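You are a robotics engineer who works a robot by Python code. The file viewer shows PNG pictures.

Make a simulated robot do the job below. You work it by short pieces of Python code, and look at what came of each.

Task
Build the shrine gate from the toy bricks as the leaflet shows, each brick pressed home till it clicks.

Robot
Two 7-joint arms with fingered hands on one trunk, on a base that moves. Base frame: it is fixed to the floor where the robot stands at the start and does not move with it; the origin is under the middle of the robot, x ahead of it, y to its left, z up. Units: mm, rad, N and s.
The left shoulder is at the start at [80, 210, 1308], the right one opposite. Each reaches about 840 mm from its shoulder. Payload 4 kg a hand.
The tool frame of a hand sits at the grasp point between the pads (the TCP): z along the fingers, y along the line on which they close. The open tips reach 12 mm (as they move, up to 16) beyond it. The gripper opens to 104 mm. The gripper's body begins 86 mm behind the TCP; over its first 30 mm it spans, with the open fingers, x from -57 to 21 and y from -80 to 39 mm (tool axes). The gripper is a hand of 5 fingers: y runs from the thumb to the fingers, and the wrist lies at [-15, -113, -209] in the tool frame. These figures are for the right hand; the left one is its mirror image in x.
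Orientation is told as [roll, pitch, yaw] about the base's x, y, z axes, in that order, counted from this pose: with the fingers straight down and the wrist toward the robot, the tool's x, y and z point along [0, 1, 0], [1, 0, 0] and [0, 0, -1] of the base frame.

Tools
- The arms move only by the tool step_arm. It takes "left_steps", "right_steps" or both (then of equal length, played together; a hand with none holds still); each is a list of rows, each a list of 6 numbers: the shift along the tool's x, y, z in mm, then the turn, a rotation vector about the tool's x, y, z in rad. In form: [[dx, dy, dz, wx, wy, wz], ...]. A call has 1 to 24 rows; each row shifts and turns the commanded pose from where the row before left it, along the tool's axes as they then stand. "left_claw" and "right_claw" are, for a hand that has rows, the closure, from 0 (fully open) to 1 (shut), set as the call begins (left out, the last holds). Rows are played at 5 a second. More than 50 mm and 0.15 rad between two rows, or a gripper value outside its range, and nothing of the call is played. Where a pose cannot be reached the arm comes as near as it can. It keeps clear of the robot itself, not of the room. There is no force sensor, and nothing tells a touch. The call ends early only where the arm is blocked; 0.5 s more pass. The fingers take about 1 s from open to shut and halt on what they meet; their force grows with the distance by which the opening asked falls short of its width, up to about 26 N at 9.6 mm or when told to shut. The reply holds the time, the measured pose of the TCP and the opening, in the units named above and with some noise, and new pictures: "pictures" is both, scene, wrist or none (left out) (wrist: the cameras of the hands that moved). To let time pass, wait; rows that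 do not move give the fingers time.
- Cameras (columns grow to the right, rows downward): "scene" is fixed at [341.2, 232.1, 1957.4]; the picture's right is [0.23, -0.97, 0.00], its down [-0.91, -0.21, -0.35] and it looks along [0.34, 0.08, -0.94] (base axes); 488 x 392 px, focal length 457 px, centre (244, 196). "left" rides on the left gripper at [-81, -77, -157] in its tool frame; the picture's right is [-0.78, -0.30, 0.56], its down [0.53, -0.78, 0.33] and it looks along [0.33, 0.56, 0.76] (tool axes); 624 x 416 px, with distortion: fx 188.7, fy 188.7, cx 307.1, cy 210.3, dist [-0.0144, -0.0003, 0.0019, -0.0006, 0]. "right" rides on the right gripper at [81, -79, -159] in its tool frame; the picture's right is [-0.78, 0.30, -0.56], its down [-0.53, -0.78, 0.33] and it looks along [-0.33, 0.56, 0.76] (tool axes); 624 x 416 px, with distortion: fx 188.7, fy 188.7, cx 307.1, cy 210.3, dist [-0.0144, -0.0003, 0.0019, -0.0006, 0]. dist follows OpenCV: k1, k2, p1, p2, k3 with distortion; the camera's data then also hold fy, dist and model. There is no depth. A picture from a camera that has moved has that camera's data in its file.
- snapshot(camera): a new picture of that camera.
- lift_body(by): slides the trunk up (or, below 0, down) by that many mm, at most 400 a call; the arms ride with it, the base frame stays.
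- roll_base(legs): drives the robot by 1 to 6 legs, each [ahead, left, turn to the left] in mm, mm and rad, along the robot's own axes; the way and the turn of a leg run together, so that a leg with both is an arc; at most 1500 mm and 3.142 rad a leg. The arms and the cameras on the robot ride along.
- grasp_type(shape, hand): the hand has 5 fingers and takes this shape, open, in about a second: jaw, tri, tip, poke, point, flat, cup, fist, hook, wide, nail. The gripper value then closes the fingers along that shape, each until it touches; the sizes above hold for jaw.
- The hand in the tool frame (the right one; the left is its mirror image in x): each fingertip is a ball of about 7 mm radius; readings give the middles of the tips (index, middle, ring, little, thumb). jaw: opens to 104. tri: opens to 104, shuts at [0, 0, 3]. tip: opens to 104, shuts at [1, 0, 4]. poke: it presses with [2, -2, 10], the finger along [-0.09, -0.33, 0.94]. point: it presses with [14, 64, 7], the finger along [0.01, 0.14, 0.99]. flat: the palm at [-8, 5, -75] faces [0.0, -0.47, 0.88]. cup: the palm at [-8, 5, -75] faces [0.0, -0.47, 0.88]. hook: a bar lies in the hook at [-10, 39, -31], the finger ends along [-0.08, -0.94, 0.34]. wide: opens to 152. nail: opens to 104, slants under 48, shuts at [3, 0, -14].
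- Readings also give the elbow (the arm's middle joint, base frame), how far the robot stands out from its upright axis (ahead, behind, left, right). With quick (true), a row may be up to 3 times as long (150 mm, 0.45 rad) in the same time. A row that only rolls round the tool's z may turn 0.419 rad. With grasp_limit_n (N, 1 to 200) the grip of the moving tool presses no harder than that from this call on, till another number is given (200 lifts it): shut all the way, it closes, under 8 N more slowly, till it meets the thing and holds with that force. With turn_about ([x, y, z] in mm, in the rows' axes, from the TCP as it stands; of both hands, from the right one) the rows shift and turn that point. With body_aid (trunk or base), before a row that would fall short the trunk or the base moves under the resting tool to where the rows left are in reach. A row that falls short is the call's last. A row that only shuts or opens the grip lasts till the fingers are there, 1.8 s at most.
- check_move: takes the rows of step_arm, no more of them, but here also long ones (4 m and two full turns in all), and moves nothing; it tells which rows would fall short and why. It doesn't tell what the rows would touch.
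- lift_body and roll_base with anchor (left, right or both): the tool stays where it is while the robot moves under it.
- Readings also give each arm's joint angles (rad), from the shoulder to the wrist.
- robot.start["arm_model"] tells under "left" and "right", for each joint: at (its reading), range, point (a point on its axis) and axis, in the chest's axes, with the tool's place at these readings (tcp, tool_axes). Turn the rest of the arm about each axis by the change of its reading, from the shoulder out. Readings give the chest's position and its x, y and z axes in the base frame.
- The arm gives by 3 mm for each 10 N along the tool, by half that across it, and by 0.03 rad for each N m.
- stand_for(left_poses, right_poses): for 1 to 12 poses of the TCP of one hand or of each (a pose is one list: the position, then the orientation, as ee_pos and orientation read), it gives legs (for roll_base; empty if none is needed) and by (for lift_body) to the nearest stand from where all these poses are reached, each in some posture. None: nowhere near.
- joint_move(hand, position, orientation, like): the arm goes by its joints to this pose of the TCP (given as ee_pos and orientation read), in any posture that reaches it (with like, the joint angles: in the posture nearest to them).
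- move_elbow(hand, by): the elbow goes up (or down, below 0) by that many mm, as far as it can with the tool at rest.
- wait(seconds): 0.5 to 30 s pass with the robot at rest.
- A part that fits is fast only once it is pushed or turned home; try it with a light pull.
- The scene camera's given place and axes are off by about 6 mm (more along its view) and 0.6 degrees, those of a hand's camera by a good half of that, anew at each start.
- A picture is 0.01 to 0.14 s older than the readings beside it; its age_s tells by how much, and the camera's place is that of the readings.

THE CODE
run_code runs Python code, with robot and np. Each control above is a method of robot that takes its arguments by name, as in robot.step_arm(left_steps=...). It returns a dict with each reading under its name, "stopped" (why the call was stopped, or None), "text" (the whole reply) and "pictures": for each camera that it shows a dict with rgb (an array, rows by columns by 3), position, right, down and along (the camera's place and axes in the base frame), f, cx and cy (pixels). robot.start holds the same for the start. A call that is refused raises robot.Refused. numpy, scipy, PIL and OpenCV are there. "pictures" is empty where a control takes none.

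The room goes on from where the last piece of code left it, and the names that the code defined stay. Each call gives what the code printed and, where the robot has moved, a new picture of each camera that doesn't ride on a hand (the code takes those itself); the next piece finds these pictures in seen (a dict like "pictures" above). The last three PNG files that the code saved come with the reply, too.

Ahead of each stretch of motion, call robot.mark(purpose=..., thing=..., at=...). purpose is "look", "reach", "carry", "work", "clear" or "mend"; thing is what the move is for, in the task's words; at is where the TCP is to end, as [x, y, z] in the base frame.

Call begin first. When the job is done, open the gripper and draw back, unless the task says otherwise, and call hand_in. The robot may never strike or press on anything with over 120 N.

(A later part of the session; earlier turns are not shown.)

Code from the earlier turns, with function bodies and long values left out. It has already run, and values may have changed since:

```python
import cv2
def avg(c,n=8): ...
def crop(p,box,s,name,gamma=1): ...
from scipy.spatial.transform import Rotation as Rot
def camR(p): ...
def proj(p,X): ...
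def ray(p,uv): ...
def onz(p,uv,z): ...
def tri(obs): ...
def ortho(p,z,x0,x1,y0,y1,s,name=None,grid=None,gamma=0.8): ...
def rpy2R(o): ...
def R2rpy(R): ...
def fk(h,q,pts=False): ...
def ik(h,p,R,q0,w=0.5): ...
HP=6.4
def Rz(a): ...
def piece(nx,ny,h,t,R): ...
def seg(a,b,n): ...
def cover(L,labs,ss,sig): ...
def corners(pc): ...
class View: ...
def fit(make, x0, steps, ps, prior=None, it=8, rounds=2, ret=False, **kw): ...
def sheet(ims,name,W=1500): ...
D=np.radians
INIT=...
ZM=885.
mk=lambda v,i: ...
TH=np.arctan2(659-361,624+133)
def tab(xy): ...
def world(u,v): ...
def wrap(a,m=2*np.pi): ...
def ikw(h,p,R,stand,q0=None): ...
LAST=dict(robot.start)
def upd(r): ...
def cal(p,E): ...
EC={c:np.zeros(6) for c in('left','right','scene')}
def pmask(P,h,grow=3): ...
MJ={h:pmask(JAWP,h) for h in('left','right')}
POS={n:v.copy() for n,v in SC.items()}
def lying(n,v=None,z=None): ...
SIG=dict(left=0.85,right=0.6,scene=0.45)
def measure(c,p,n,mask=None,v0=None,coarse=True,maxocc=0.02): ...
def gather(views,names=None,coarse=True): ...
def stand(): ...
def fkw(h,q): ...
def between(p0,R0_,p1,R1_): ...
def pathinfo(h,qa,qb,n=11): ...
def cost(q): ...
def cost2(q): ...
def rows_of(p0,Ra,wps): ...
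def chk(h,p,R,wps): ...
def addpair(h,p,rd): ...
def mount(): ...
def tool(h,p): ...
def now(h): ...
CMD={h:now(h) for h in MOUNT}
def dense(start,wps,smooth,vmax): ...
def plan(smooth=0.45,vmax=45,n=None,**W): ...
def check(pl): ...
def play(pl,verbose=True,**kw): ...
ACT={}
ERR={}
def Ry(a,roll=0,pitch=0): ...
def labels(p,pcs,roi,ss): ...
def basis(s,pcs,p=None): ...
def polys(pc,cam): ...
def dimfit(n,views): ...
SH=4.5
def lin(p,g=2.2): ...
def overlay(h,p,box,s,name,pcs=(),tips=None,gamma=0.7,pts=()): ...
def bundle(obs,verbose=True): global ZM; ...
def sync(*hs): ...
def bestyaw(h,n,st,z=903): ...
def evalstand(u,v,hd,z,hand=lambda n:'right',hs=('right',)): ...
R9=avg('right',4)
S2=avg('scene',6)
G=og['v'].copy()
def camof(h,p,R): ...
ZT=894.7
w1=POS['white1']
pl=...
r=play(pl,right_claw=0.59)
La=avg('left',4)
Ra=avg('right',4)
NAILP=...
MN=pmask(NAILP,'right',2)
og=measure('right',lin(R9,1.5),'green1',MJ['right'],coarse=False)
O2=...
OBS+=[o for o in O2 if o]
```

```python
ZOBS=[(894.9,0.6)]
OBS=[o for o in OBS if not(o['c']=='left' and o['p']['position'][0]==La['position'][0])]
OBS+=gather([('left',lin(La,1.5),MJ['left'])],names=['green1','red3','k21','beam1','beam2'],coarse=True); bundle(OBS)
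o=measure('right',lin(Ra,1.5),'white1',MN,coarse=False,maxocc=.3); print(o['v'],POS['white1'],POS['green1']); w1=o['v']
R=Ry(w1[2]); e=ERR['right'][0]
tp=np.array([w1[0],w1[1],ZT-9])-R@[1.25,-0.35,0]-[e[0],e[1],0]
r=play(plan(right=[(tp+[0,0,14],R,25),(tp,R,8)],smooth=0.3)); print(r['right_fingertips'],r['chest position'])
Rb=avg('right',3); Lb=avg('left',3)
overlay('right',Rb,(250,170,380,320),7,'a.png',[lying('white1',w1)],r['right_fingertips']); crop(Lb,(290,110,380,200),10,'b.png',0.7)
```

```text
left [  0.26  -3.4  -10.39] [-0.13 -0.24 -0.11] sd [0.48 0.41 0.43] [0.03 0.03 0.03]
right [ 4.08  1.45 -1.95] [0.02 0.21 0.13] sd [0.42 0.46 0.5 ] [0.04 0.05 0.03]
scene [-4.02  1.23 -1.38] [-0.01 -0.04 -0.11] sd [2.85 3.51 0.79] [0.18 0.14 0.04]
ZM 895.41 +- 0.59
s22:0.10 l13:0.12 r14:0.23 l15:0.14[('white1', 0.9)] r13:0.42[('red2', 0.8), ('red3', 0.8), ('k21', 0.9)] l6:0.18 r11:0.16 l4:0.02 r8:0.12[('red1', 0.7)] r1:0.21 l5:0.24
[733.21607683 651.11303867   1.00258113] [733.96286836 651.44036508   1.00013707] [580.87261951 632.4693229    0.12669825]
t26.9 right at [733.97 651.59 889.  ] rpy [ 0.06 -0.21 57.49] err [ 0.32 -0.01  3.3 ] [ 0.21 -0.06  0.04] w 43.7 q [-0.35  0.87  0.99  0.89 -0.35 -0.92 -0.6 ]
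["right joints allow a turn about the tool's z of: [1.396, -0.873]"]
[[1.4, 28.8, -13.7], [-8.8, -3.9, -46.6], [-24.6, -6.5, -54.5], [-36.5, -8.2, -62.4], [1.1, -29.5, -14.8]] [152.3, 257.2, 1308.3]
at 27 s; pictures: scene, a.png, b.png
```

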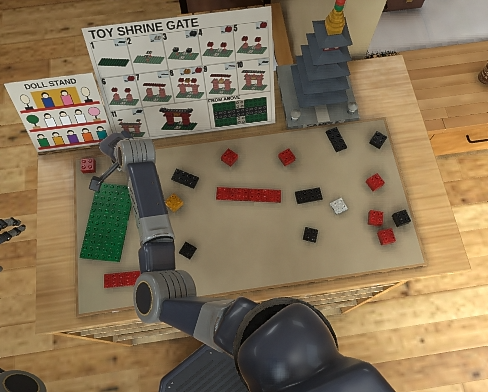

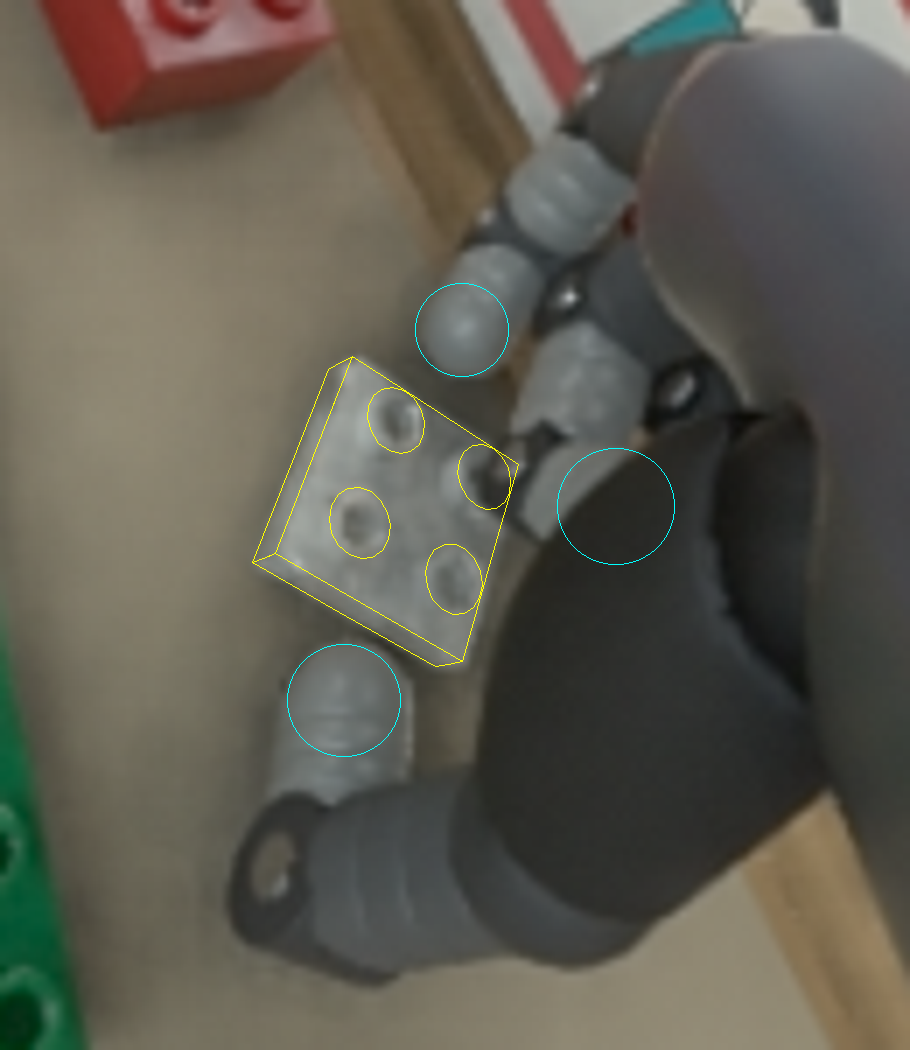

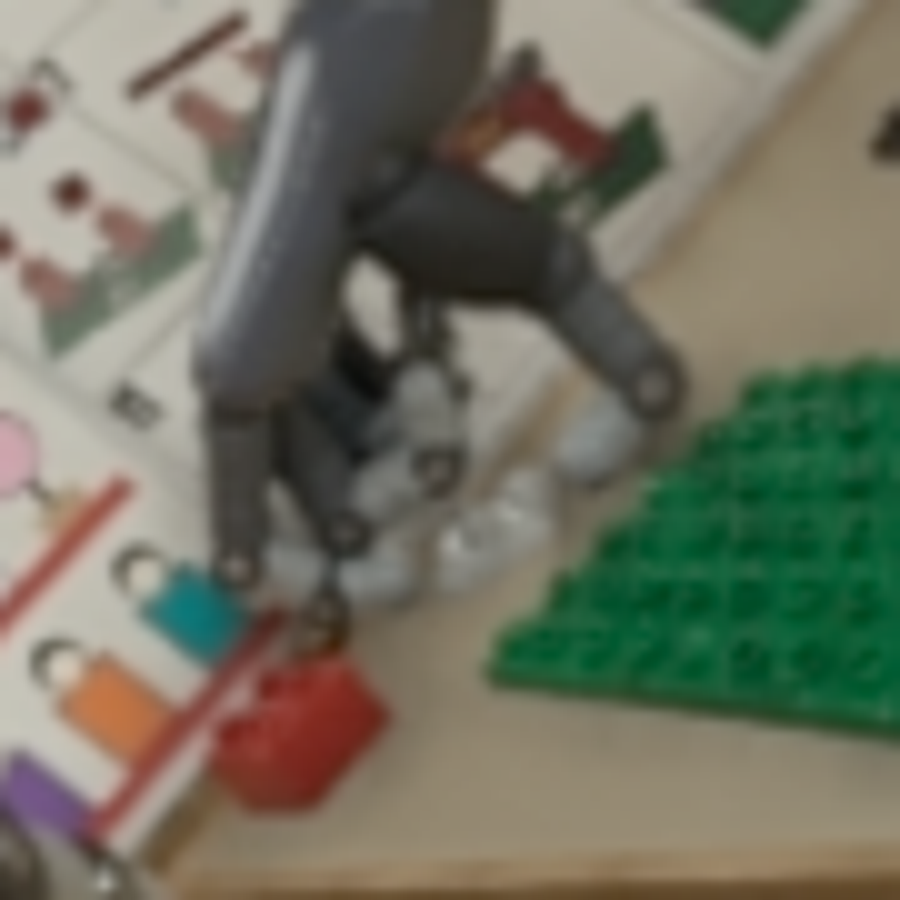

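```python
r=play({'right':[CMD['right']]},right_claw=1.0,grasp_limit_n=5); print(r['right_fingertips'],r['chest position'])
Rb=avg('right',3); Lb=avg('left',3)
overlay('right',Rb,(250,170,380,320),7,'a.png',[lying('white1',w1)],r['right_fingertips']); crop(Lb,(290,110,380,200),10,'b.png',0.7)
```

```text
t27.6 right at [734.6  650.89 887.93] rpy [ 0.   -0.32 57.41] err [ 0.94 -0.71  2.23] [ 0.27 -0.17 -0.03] w 33.5 q [-0.35  0.87  0.99  0.89 -0.34 -0.92 -0.6 ]
["right joints allow a turn about the tool's z of: [1.396, -0.873]"]
[[2.6, 21.5, -13.8], [-8.8, -3.9, -46.6], [-24.6, -6.5, -54.5], [-36.5, -8.2, -62.4], [3.0, -23.6, -14.5]] [151.6, 258.1, 1308.8]
at 28 s; pictures: scene, a.png, b.png
```

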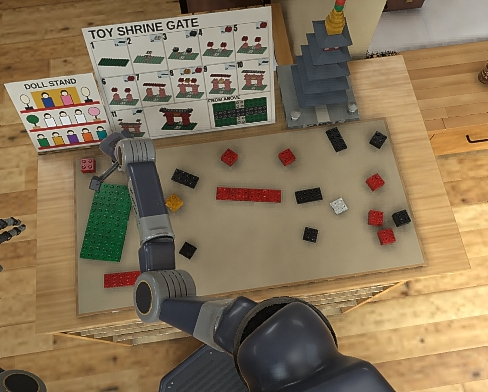

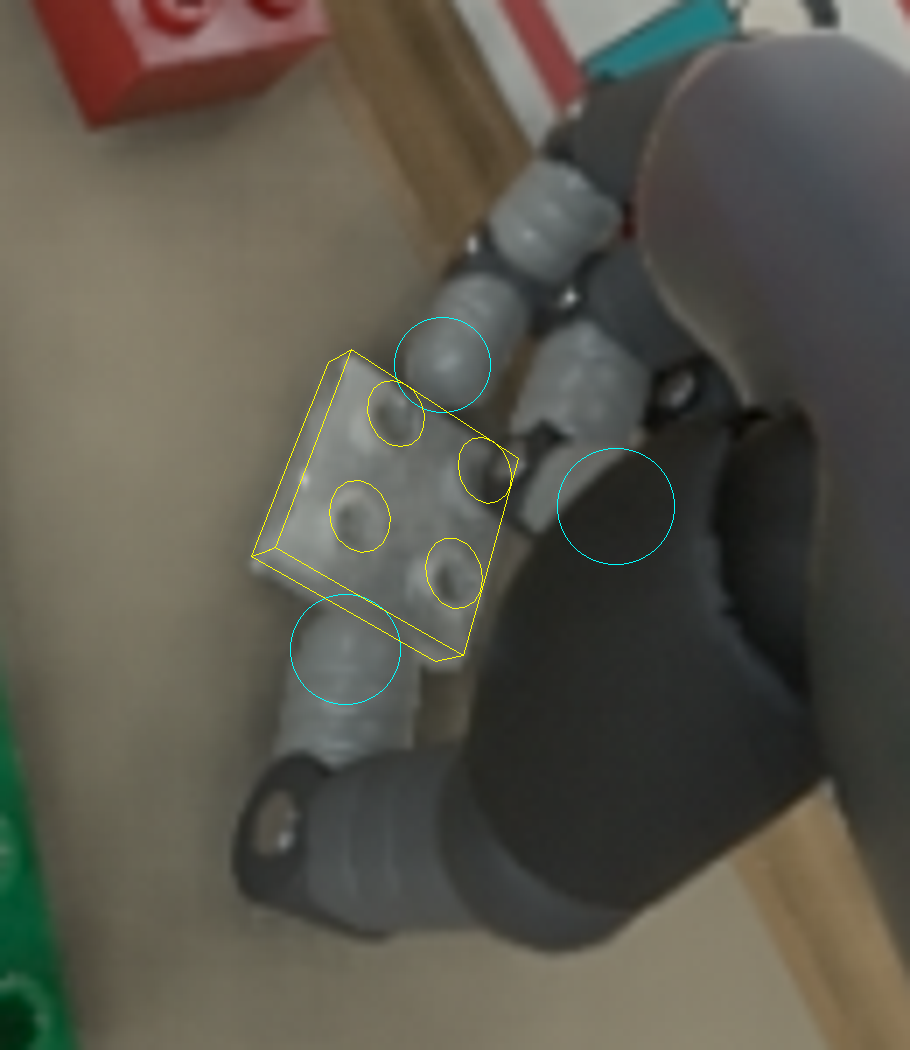

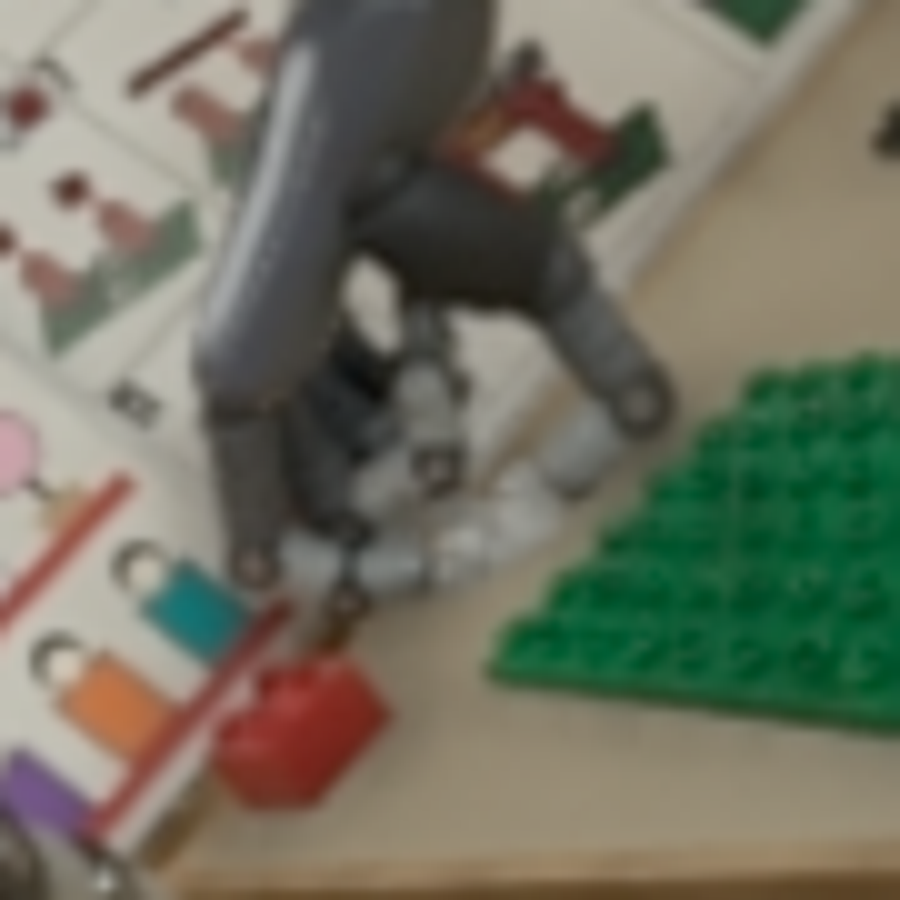

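```python
G=POS['green1'].copy()
def gpt(a,b,z,G_=None):
    g_=G if G_ is None else G_; c,s=np.cos(g_[2]),np.sin(g_[2]); return np.array([g_[0]+a*c-b*s,g_[1]+a*s+b*c,z])
def tcp_for(target,Rt,held):   # held = (place of the piece's underside middle, its turn) in the tool frame
    R=Rt@held[1].T; return target-R@held[0],R
t,R=ACT['right']; HELD=(R.T@(np.array([w1[0],w1[1],ZM])-t),R.T@Rz(w1[2])); print(HELD[0])
tp,Rt=tcp_for(gpt(0,32,ZM+HP+SH+9),Rz(G[2]+np.pi/2),HELD)
robot.mark(purpose='carry',thing='white plate',at=(tp-[0,0,9]).tolist())
p,R=CMD['right']
pl=plan(right=[(p+[0,0,16],R,8),(p+[0,0,40],R,20),(tp+[0,0,22],Rt,40),(tp,Rt,12)]); print(len(pl['right']))
r=play(pl); print(r['right_fingertips'])
Rb=avg('right',4); Lb=avg('left',4)
def heldpc(n,p,H=None,h='right'):
    t,R=tool(h,p); H=H or HELD; return piece(*INIT[n][:3],t+R@H[0],R@H[1])
overlay('right',Rb,(200,140,400,340),6,'a.png',[heldpc('white1',Rb)],r['right_fingertips']); overlay('left',Lb,(320,100,470,210),9,'b.png');
```

```text
[ 1.28154934 -0.51495086 -7.48891679]
13
t31.2 right at [577.57 662.06 907.42] rpy [-0.14 -0.38 97.03] err [-0.46 -2.86 -0.41] [ 0.08 -0.13 -0.19] w 22.9 q [-0.61  0.71  0.93  1.2   0.01 -1.33 -1.09]
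["right joints allow a turn about the tool's z of: [2.618, -1.222]"]
[[3.8, 13.3, -12.9], [-8.9, -3.6, -56.6], [-24.6, -5.8, -63.3], [-36.5, -5.7, -69.2], [2.3, -25.8, -15.3]]
at 31 s; pictures: scene, a.png, b.png
```

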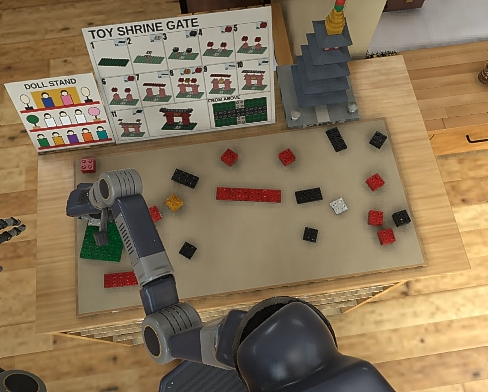

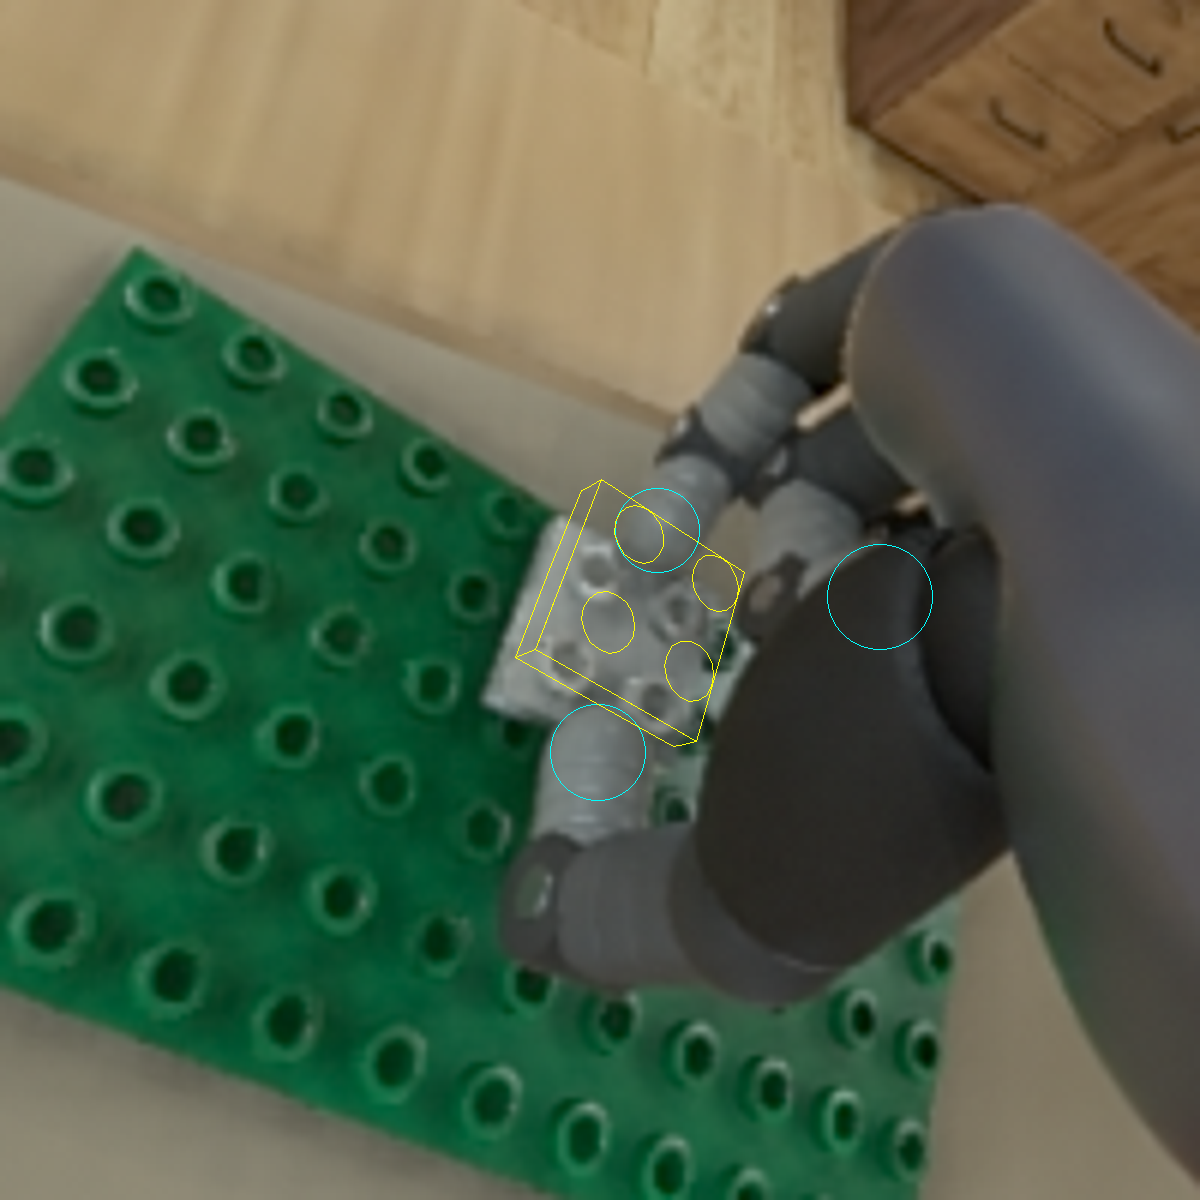

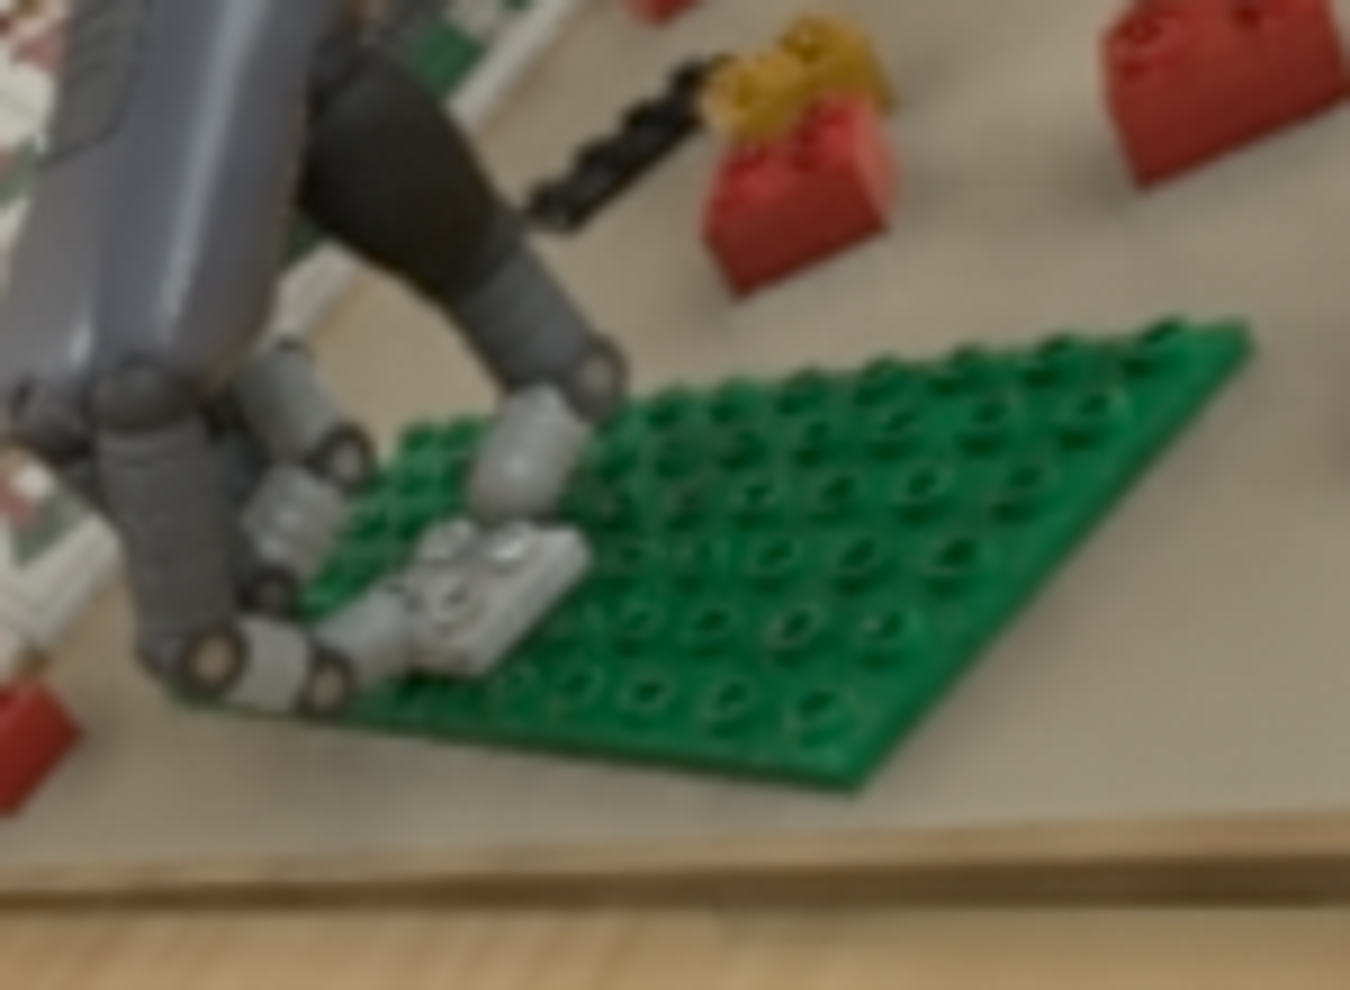

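```python
def capsmask(cam,caps,shape=(416,624)):
    M=np.zeros(shape,np.uint8)
    for A,B,rad in caps:
        for s in np.linspace(0,1,10):
            X=A+(B-A)*s; zc=(X-cam['position'])@cam['along']
            if zc<20: continue
            u=proj(cam,X); cv2.circle(M,(int(round(u[0]*4)),int(round(u[1]*4))),int(4*rad*cam['f']/zc*np.linalg.norm(X-cam['position'])/zc),1,-1,cv2.LINE_8,2)
    return M>0
def handcaps(t,R,tips,shape):
    T=np.array(tips); W=lambda v:t+R@np.array(v,float); C=[]
    if shape=='nail':
        C+=[(W(T[0]),W(T[0]+[0,20,-6]),8),(W(T[0]+[0,20,-6]),W(T[0]+[3,40,-22]),9),(W(T[4]),W(T[4]+[0,-24,-8]),9.5),(W(T[4]+[0,-24,-8]),W([0,-45,-60]),12)]
    else:
        for k in (0,1): C+=[(W(T[k]),W(T[k]+[0,14,-14]),8),(W(T[k]+[0,14,-14]),W(T[k]+[0,25,-40]),9.5)]
        C+=[(W(T[4]),W(T[4]+[0,-14,-20]),10),(W(T[4]+[0,-14,-20]),W([0,-45,-70]),12)]
    return C
BODYP=[(314,275),(318,255),(326,240),(321,244),(321,234),(330,218),(335,175),(375,172),(470,248),(510,245),(624,270),(624,416),(420,416),(405,335),(368,285),(345,312),(300,314),(300,285)]
MB=pmask(BODYP,'right',1)
def masks(pr,pl_,rd):
    t,R=tool('right',pr); C=handcaps(t,R,rd['right_fingertips'],rd['right_shape'])
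    return capsmask(cal(pr,EC['right']),C)|MB, (capsmask(cal(pl_,EC['left']),C)|MJ['left']) if pl_ is not None else None
def pose6(v,R0_): return v[:3],Rot.from_rotvec(v[3:6]).as_matrix()@R0_
def greenpc(G_=None): g_=G if G_ is None else G_; return piece(12,6,HP,[g_[0],g_[1],ZM],Rz(g_[2]))
def fitgreen(c,p,m,G0,others=(),freez=False):
    q=cal(lin(p,1.5),EC[c])
    for pc in others:
        M=np.zeros(m.shape,np.uint8); cv2.fillConvexPoly(M,cv2.convexHull(proj(q,corners(pc)).round().astype(np.int32)),1); m=m|(cv2.dilate(M,np.ones((7,7),np.uint8))>0)
    def mk(v,i): pc=greenpc(v); pc['t'][2]+=v[3]; return [pc],None
    x,sd,V=fit(mk,np.r_[G0,0],[.3,.3,.004,.3],[(q,dict(mask=m,sig=SIG[c]))],prior=(np.r_[G0,0],[3,3,.05,2 if freez else .01]),pad=3,sc=12,ss=4,rounds=1); return x,V[0]
mr,ml=masks(Rb,Lb,LAST)
P0=heldpc('white1',Rb); P0['t']+=tool('right',Rb)[1]@[1.5,-5,4]
Gr,V1=fitgreen('right',Rb,mr,G,[P0],True); print('green by right',Gr,G)
qr=cal(lin(Rb,1.5),EC['right']); ql=cal(lin(Lb,1.5),EC['left'])
mk=lambda v,i:([greenpc(Gr),piece(2,2,HP,*pose6(v,P0['R']))],None)
x,sd,V=fit(mk,np.r_[P0['t'],0,0,0],[.4,.4,.4,.03,.03,.02],[(qr,dict(mask=mr,sig=.6)),(ql,dict(mask=ml,sig=.85))],focus=[1],pad=4,sc=15,rounds=3)
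print(x[:3],np.degrees(x[3:]),sd,'target',gpt(0,32,ZM+HP+SH,Gr))
sheet([v.show(7) for v in V]+[V1.show(2)],'a.png')
```

```text
green by right [581.21207081 631.44241216   0.1236227   -0.50709249] [580.87261951 632.4693229    0.12669825]
[577.61825398 657.82587406 907.33159691] [ 4.54118278 -5.58527485  3.38990356] [0.10502151 0.10794223 0.14207404 0.00905312 0.00878217 0.00527925] target [577.26621272 663.19820224 906.31109099]
at 31 s; pictures: a.png
```

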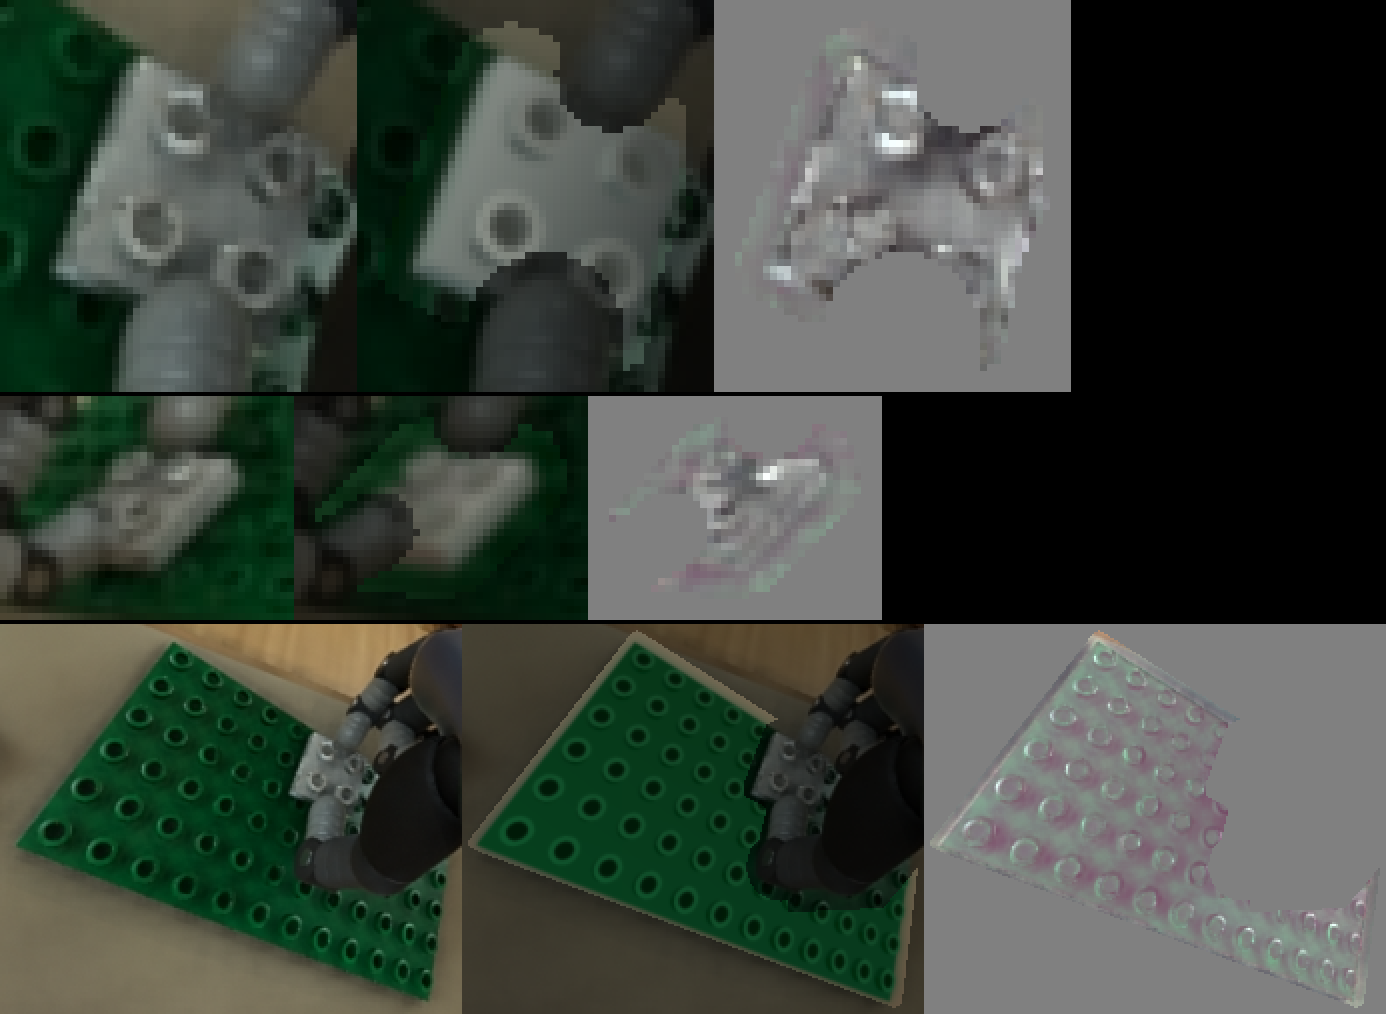

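```python
def yawof(R): return np.arctan2(R[1,0]-R[0,1],R[0,0]+R[1,1])
tw,Rw=pose6(x,P0['R']); t,R=tool('right',Rb); HELD=(R.T@(tw-t),R.T@Rw)
def correction(tw,Rw,tgt,yaw,hz,sym=np.pi/2):
    top=tw+Rw@[0,0,hz]; return tgt[:2]-top[:2],wrap(yaw-yawof(Rw),sym),top
d,dy,top=correction(tw,Rw,gpt(0,32,0,Gr),Gr[2],6); print(d,np.degrees(dy))
def shifted(d,dy,about,dz=0,h='right'):
    p,R=CMD[h]; a=now(h)[0]; return p+np.r_[d,dz]+(Rz(dy)@(a-about)-(a-about)),Rz(dy)@R
p1,R1_=shifted(d,dy,top,2); p0,R0_=CMD['right']
r=play({'right':[(p0+[0,0,3],R0_),(p1+[0,0,1],R1_),(p1,R1_)]}); print(r['right_fingertips'])
Rb=avg('right',4); Lb=avg('left',4)
def inhand(n,others,Gc,useleft=True,show='a.png',prior=None,rounds=2):
    mr,ml=masks(Rb,Lb,LAST); P0=heldpc(n,Rb)
    qr=cal(lin(Rb,1.5),EC['right']); ql=cal(lin(Lb,1.5),EC['left'])
    mk=lambda v,i:(others+[piece(*INIT[n][:3],*pose6(v,P0['R']))],None); x0=np.r_[P0['t'],0,0,0]; k=2/INIT[n][0]
    x,sd,V=fit(mk,x0,[.4,.4,.4,.03,.03,.02*k],[(qr,dict(mask=mr,sig=.6))]+([(ql,dict(mask=ml,sig=.85))] if useleft else []),focus=[len(others)],pad=4,sc=15,rounds=rounds,prior=(x0,prior or [5,5,5,.2,.2,.2]))
    tw,Rw=pose6(x,P0['R']); print(n,'at',tw.round(2),'normal',np.degrees(Rw[:2,2]).round(1),'yaw %.2f'%np.degrees(yawof(Rw)),'moved',(x-x0)[:3].round(2),np.degrees(x[3:]).round(1))
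    if show: sheet([v.show(7 if k==1 else 3) for v in V],show)
    return tw,Rw
Gr2,V1=fitgreen('right',Rb,masks(Rb,Lb,LAST)[0],Gr[:3],[heldpc('white1',Rb)],True); print(Gr2)
tw,Rw=inhand('white1',[greenpc(Gr2)],Gr2); d,dy,top=correction(tw,Rw,gpt(0,32,0,Gr2),Gr2[2],6); print(d,np.degrees(dy))
```

```text
[0.23008125 5.87291157] -3.3764167706354176
t32.1 right at [578.5  669.96 910.08] rpy [-0.12 -0.23 93.88] err [-0.04 -0.8   0.25] [-0.08 -0.13  0.03] w 22.9 q [-0.62  0.72  0.93  1.19 -0.02 -1.3  -1.02]
["right joints allow a turn about the tool's z of: [2.443, -1.222]"]
[[3.8, 13.3, -12.9], [-8.9, -3.6, -56.6], [-24.6, -5.8, -63.3], [-36.5, -5.7, -69.2], [2.3, -25.8, -15.3]]
[581.70391    632.3017561    0.12266438  -0.54000875]
white1 at [578.36 665.12 910.93] normal [-8.8 -2.5] yaw 96.10 moved [ 0.04 -0.61  0.93] [-1.6 -3.  -1.4]
[ 0.35408792 -0.79635042] 0.9248671611248537
at 32 s; pictures: scene, a.png
```

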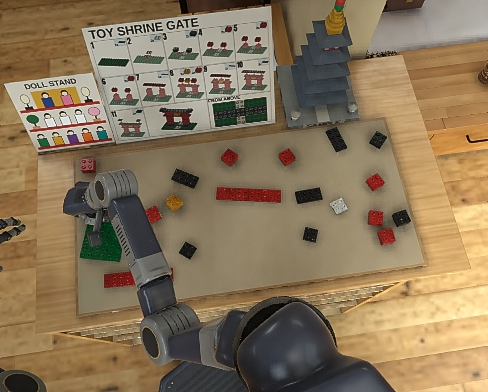

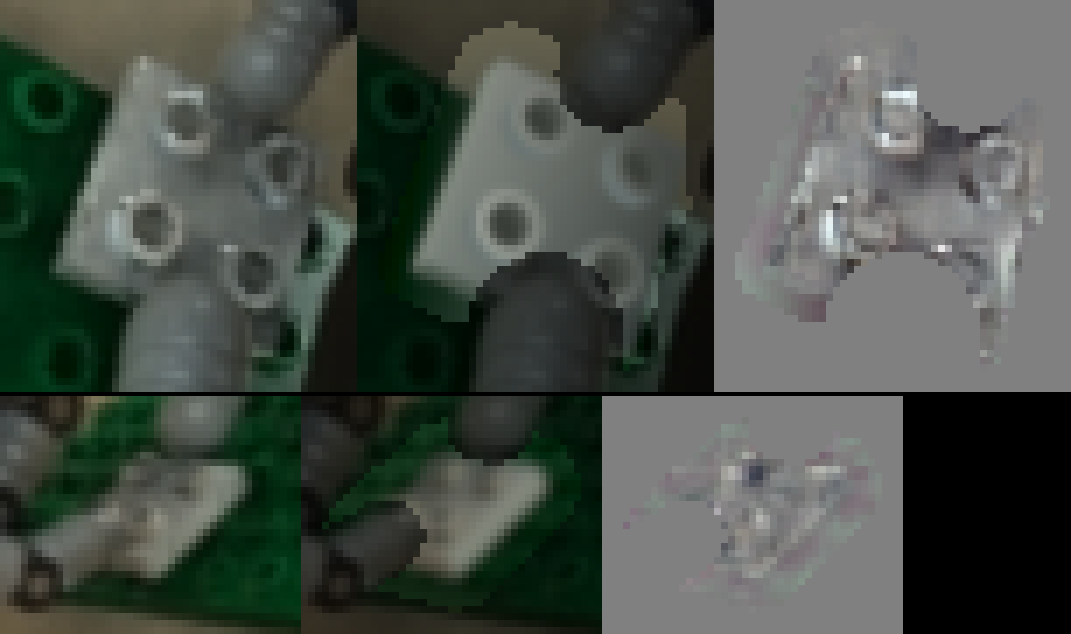

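```python
p1,R1_=shifted(d*0.8,dy*0.5,top,-6.0); p0,R0_=CMD['right']
robot.mark(purpose='work',thing='white plate',at=(p1-[0,0,4]).tolist())
r=play({'right':[((p0+p1)/2+np.r_[d*.4,0],R1_),(p1,R1_)]}); print(r['right_fingertips'],r['chest position'])
t,R=tool('right',Rb); HELD=(R.T@(tw-t),R.T@Rw)
Rb=avg('right',4); Lb=avg('left',4)
Gr2,V1=fitgreen('right',Rb,masks(Rb,Lb,LAST)[0],Gr[:3],[heldpc('white1',Rb)],True); print(Gr2)
tw,Rw=inhand('white1',[greenpc(Gr2)],Gr2); d,dy,top=correction(tw,Rw,gpt(0,32,0,Gr2),Gr2[2],3); print(d,np.degrees(dy))
overlay('left',Lb,(340,130,420,200),12,'b.png');
```

```text
t33.0 right at [579.19 667.44 903.86] rpy [-0.04 -0.37 94.33] err [ 0.41 -2.7   0.04] [ 0.06 -0.04  0.02] w 17.8 q [-0.61  0.71  0.93  1.18 -0.   -1.29 -1.04]
["right joints allow a turn about the tool's z of: [2.443, -1.222]"]
[[4.1, 9.1, -14.6], [-8.9, -3.6, -56.6], [-25.4, -4.9, -63.4], [-36.5, -5.7, -69.2], [2.3, -23.0, -14.5]] [151.8, 258.5, 1309.2]
[581.48702195 631.77287923   0.12417282  -0.94284753]
white1 at [578.66 665.45 905.95] normal [-4.6 -2.4] yaw 99.49 moved [-0.42  2.86  1.25] [-0.7  4.   3. ]
[-0.90138484 -1.80358122] -2.372447490807244
at 33 s; pictures: scene, a.png, b.png
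```

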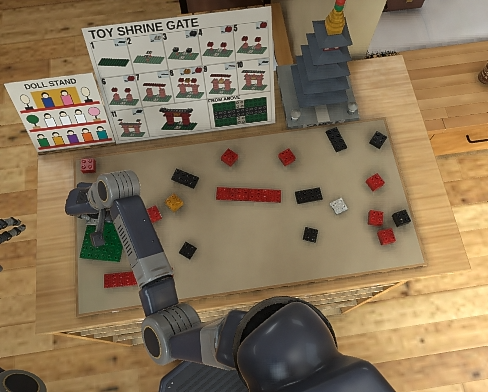

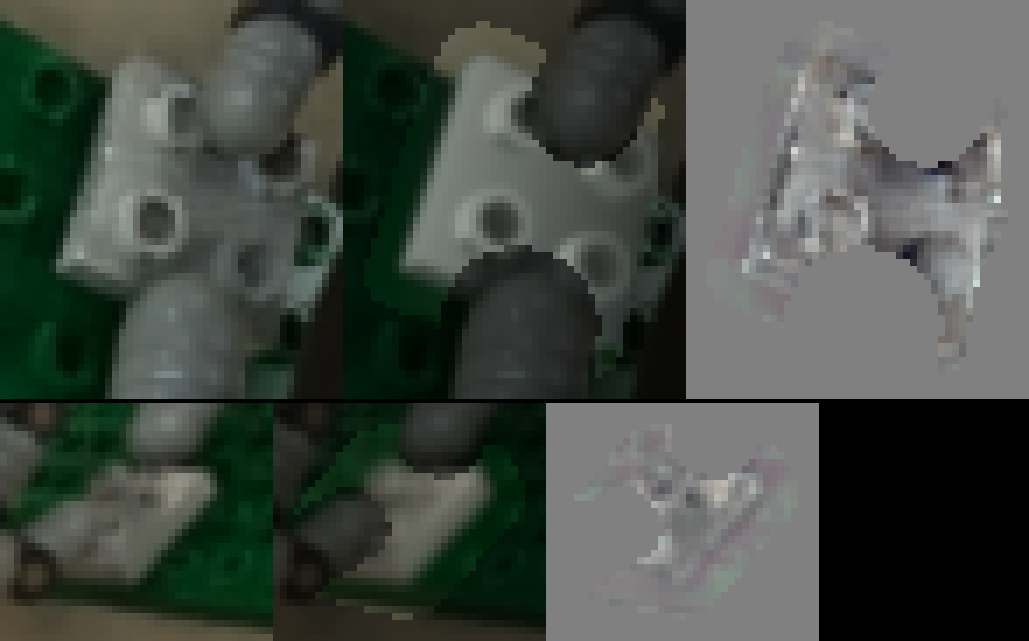

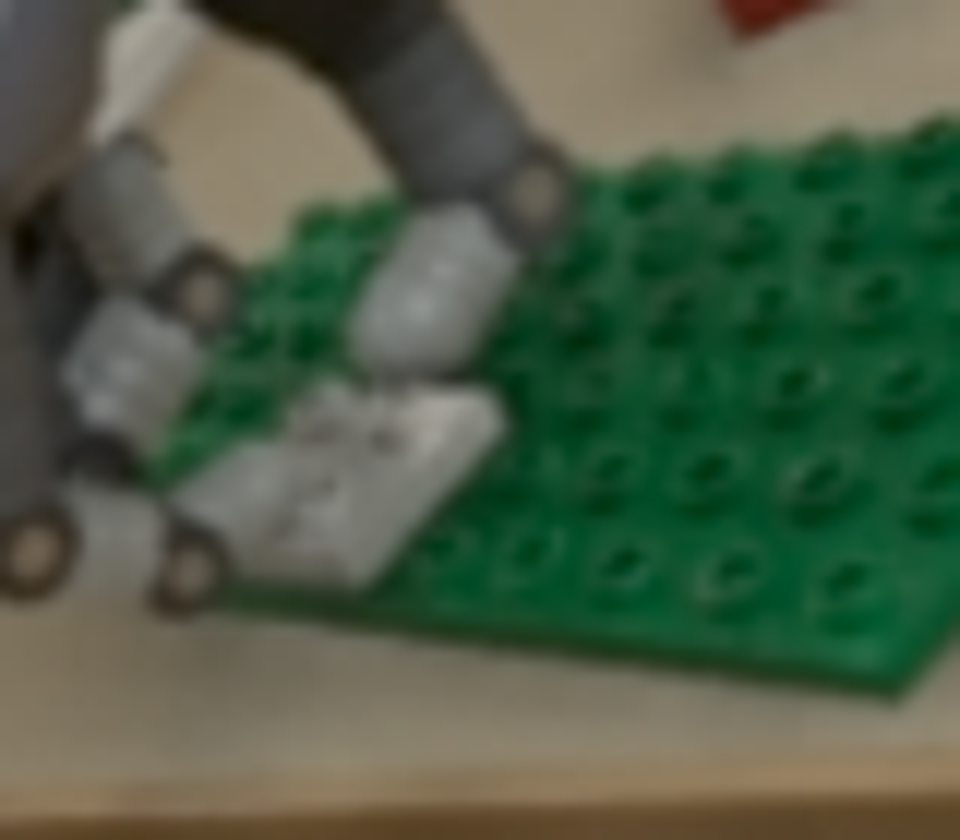

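```python
def look(n=4):
    global Rb,Lb
    Rb=avg('right',n); Lb=avg('left',n)
def hold(tw,Rw):
    global HELD
    t,R=tool('right',Rb); HELD=(R.T@(tw-t),R.T@Rw)
hold(tw,Rw)
p1,R1_=shifted(d,dy*0.8,top,-0.5)
r=play({'right':[(p1,R1_),(p1-[0,0,2.5],R1_)]}); print(r['right_fingertips'],r['chest position'])
look()
Gr2,V1=fitgreen('right',Rb,masks(Rb,Lb,LAST)[0],Gr[:3],[heldpc('white1',Rb)],True); print(Gr2)
tw,Rw=inhand('white1',[greenpc(Gr2)],Gr2); d,dy,top=correction(tw,Rw,gpt(0,32,0,Gr2),Gr2[2],3); print(d,np.degrees(dy))
overlay('left',Lb,(340,130,420,200),12,'b.png');
```

```text
t33.8 right at [578.06 665.79 903.02] rpy [-0.02 -0.51 92.52] err [ 0.11 -2.51  2.2 ] [ 0.19 -0.01  0.11] w 4.8 q [-0.64  0.71  0.96  1.2  -0.02 -1.27 -1.02]
["right joints allow a turn about the tool's z of: [2.443, -1.222]"]
[[4.4, 4.1, -14.4], [-8.0, -3.9, -47.0], [-25.3, -6.8, -55.1], [-36.8, -8.7, -61.7], [3.1, -16.7, -14.1]] [151.5, 257.8, 1309.1]
[580.87138004 631.68677673   0.12266621  -1.42686323]
white1 at [575.11 668.61 902.89] normal [7.6 2.8] yaw 98.40 moved [-2.36  4.79 -2.22] [-5.2 12.3  0.8]
[ 1.45180735 -5.31535728] -1.3689867056511074
at 34 s; pictures: scene, a.png, b.png
```

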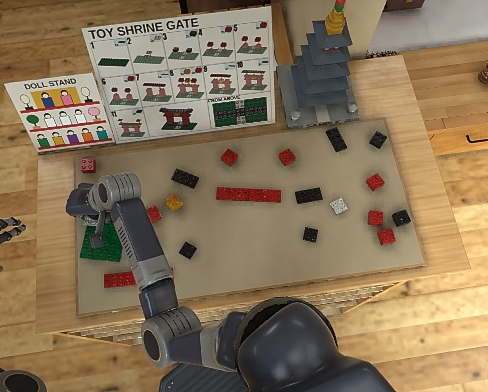

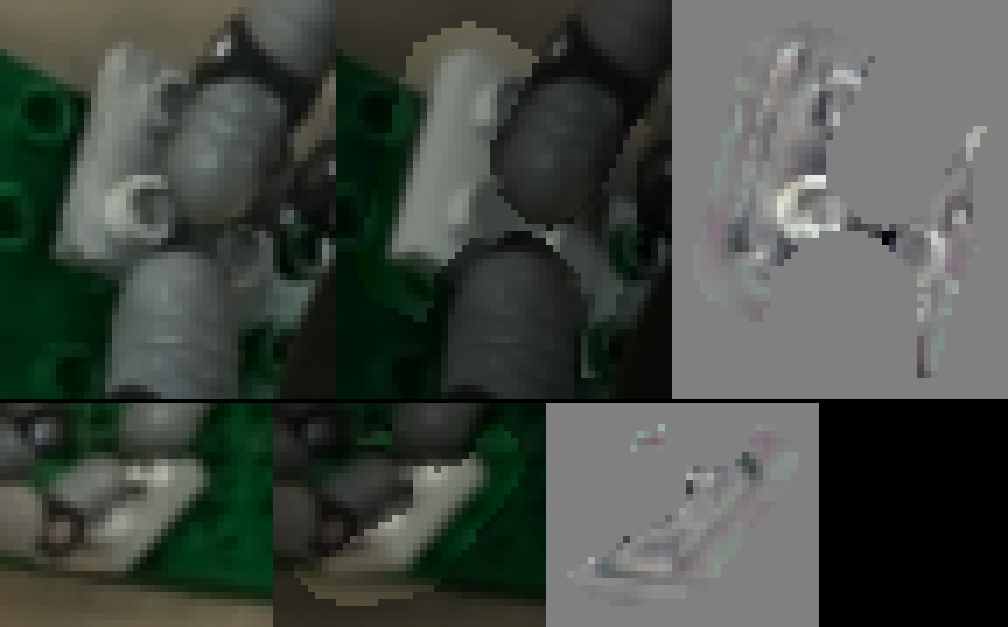

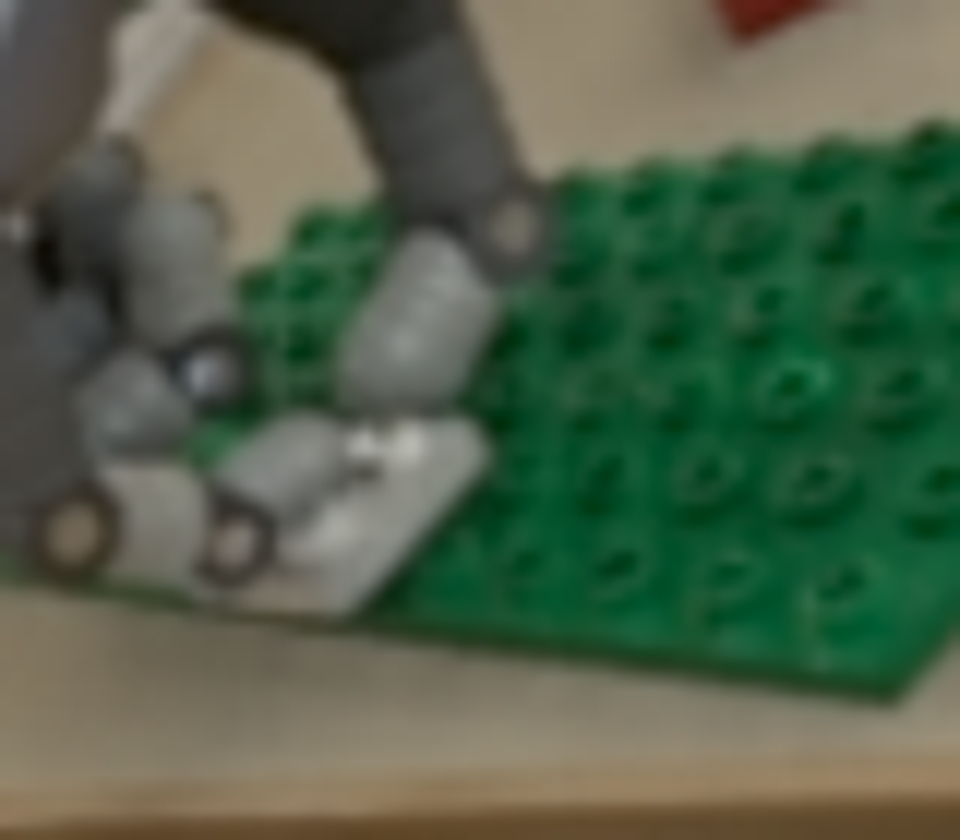

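```python
tg=piece(2,2,HP,gpt(0,32,ZM+HP+Gr2[3],Gr2),Rz(Gr2[2])); tg['col']=(255,0,255); fp=piece(2,2,HP,tw,Rw); gp=greenpc(Gr2); gp['t'][2]+=Gr2[3]; gp['col']=(0,255,255)
sheet([overlay('right',Rb,(265,205,335,280),10,None,[]),overlay('right',Rb,(265,205,335,280),10,None,[tg,fp,gp])],'a.png')
sheet([overlay('left',Lb,(345,150,400,195),13,None,[]),overlay('left',Lb,(345,150,400,195),13,None,[tg,fp,gp])],'b.png')
S3=avg('scene',4); crop(S3,(65,170,145,270),10,'c.png',0.6)
```

```text
at 34 s; pictures: a.png, b.png, c.png
```

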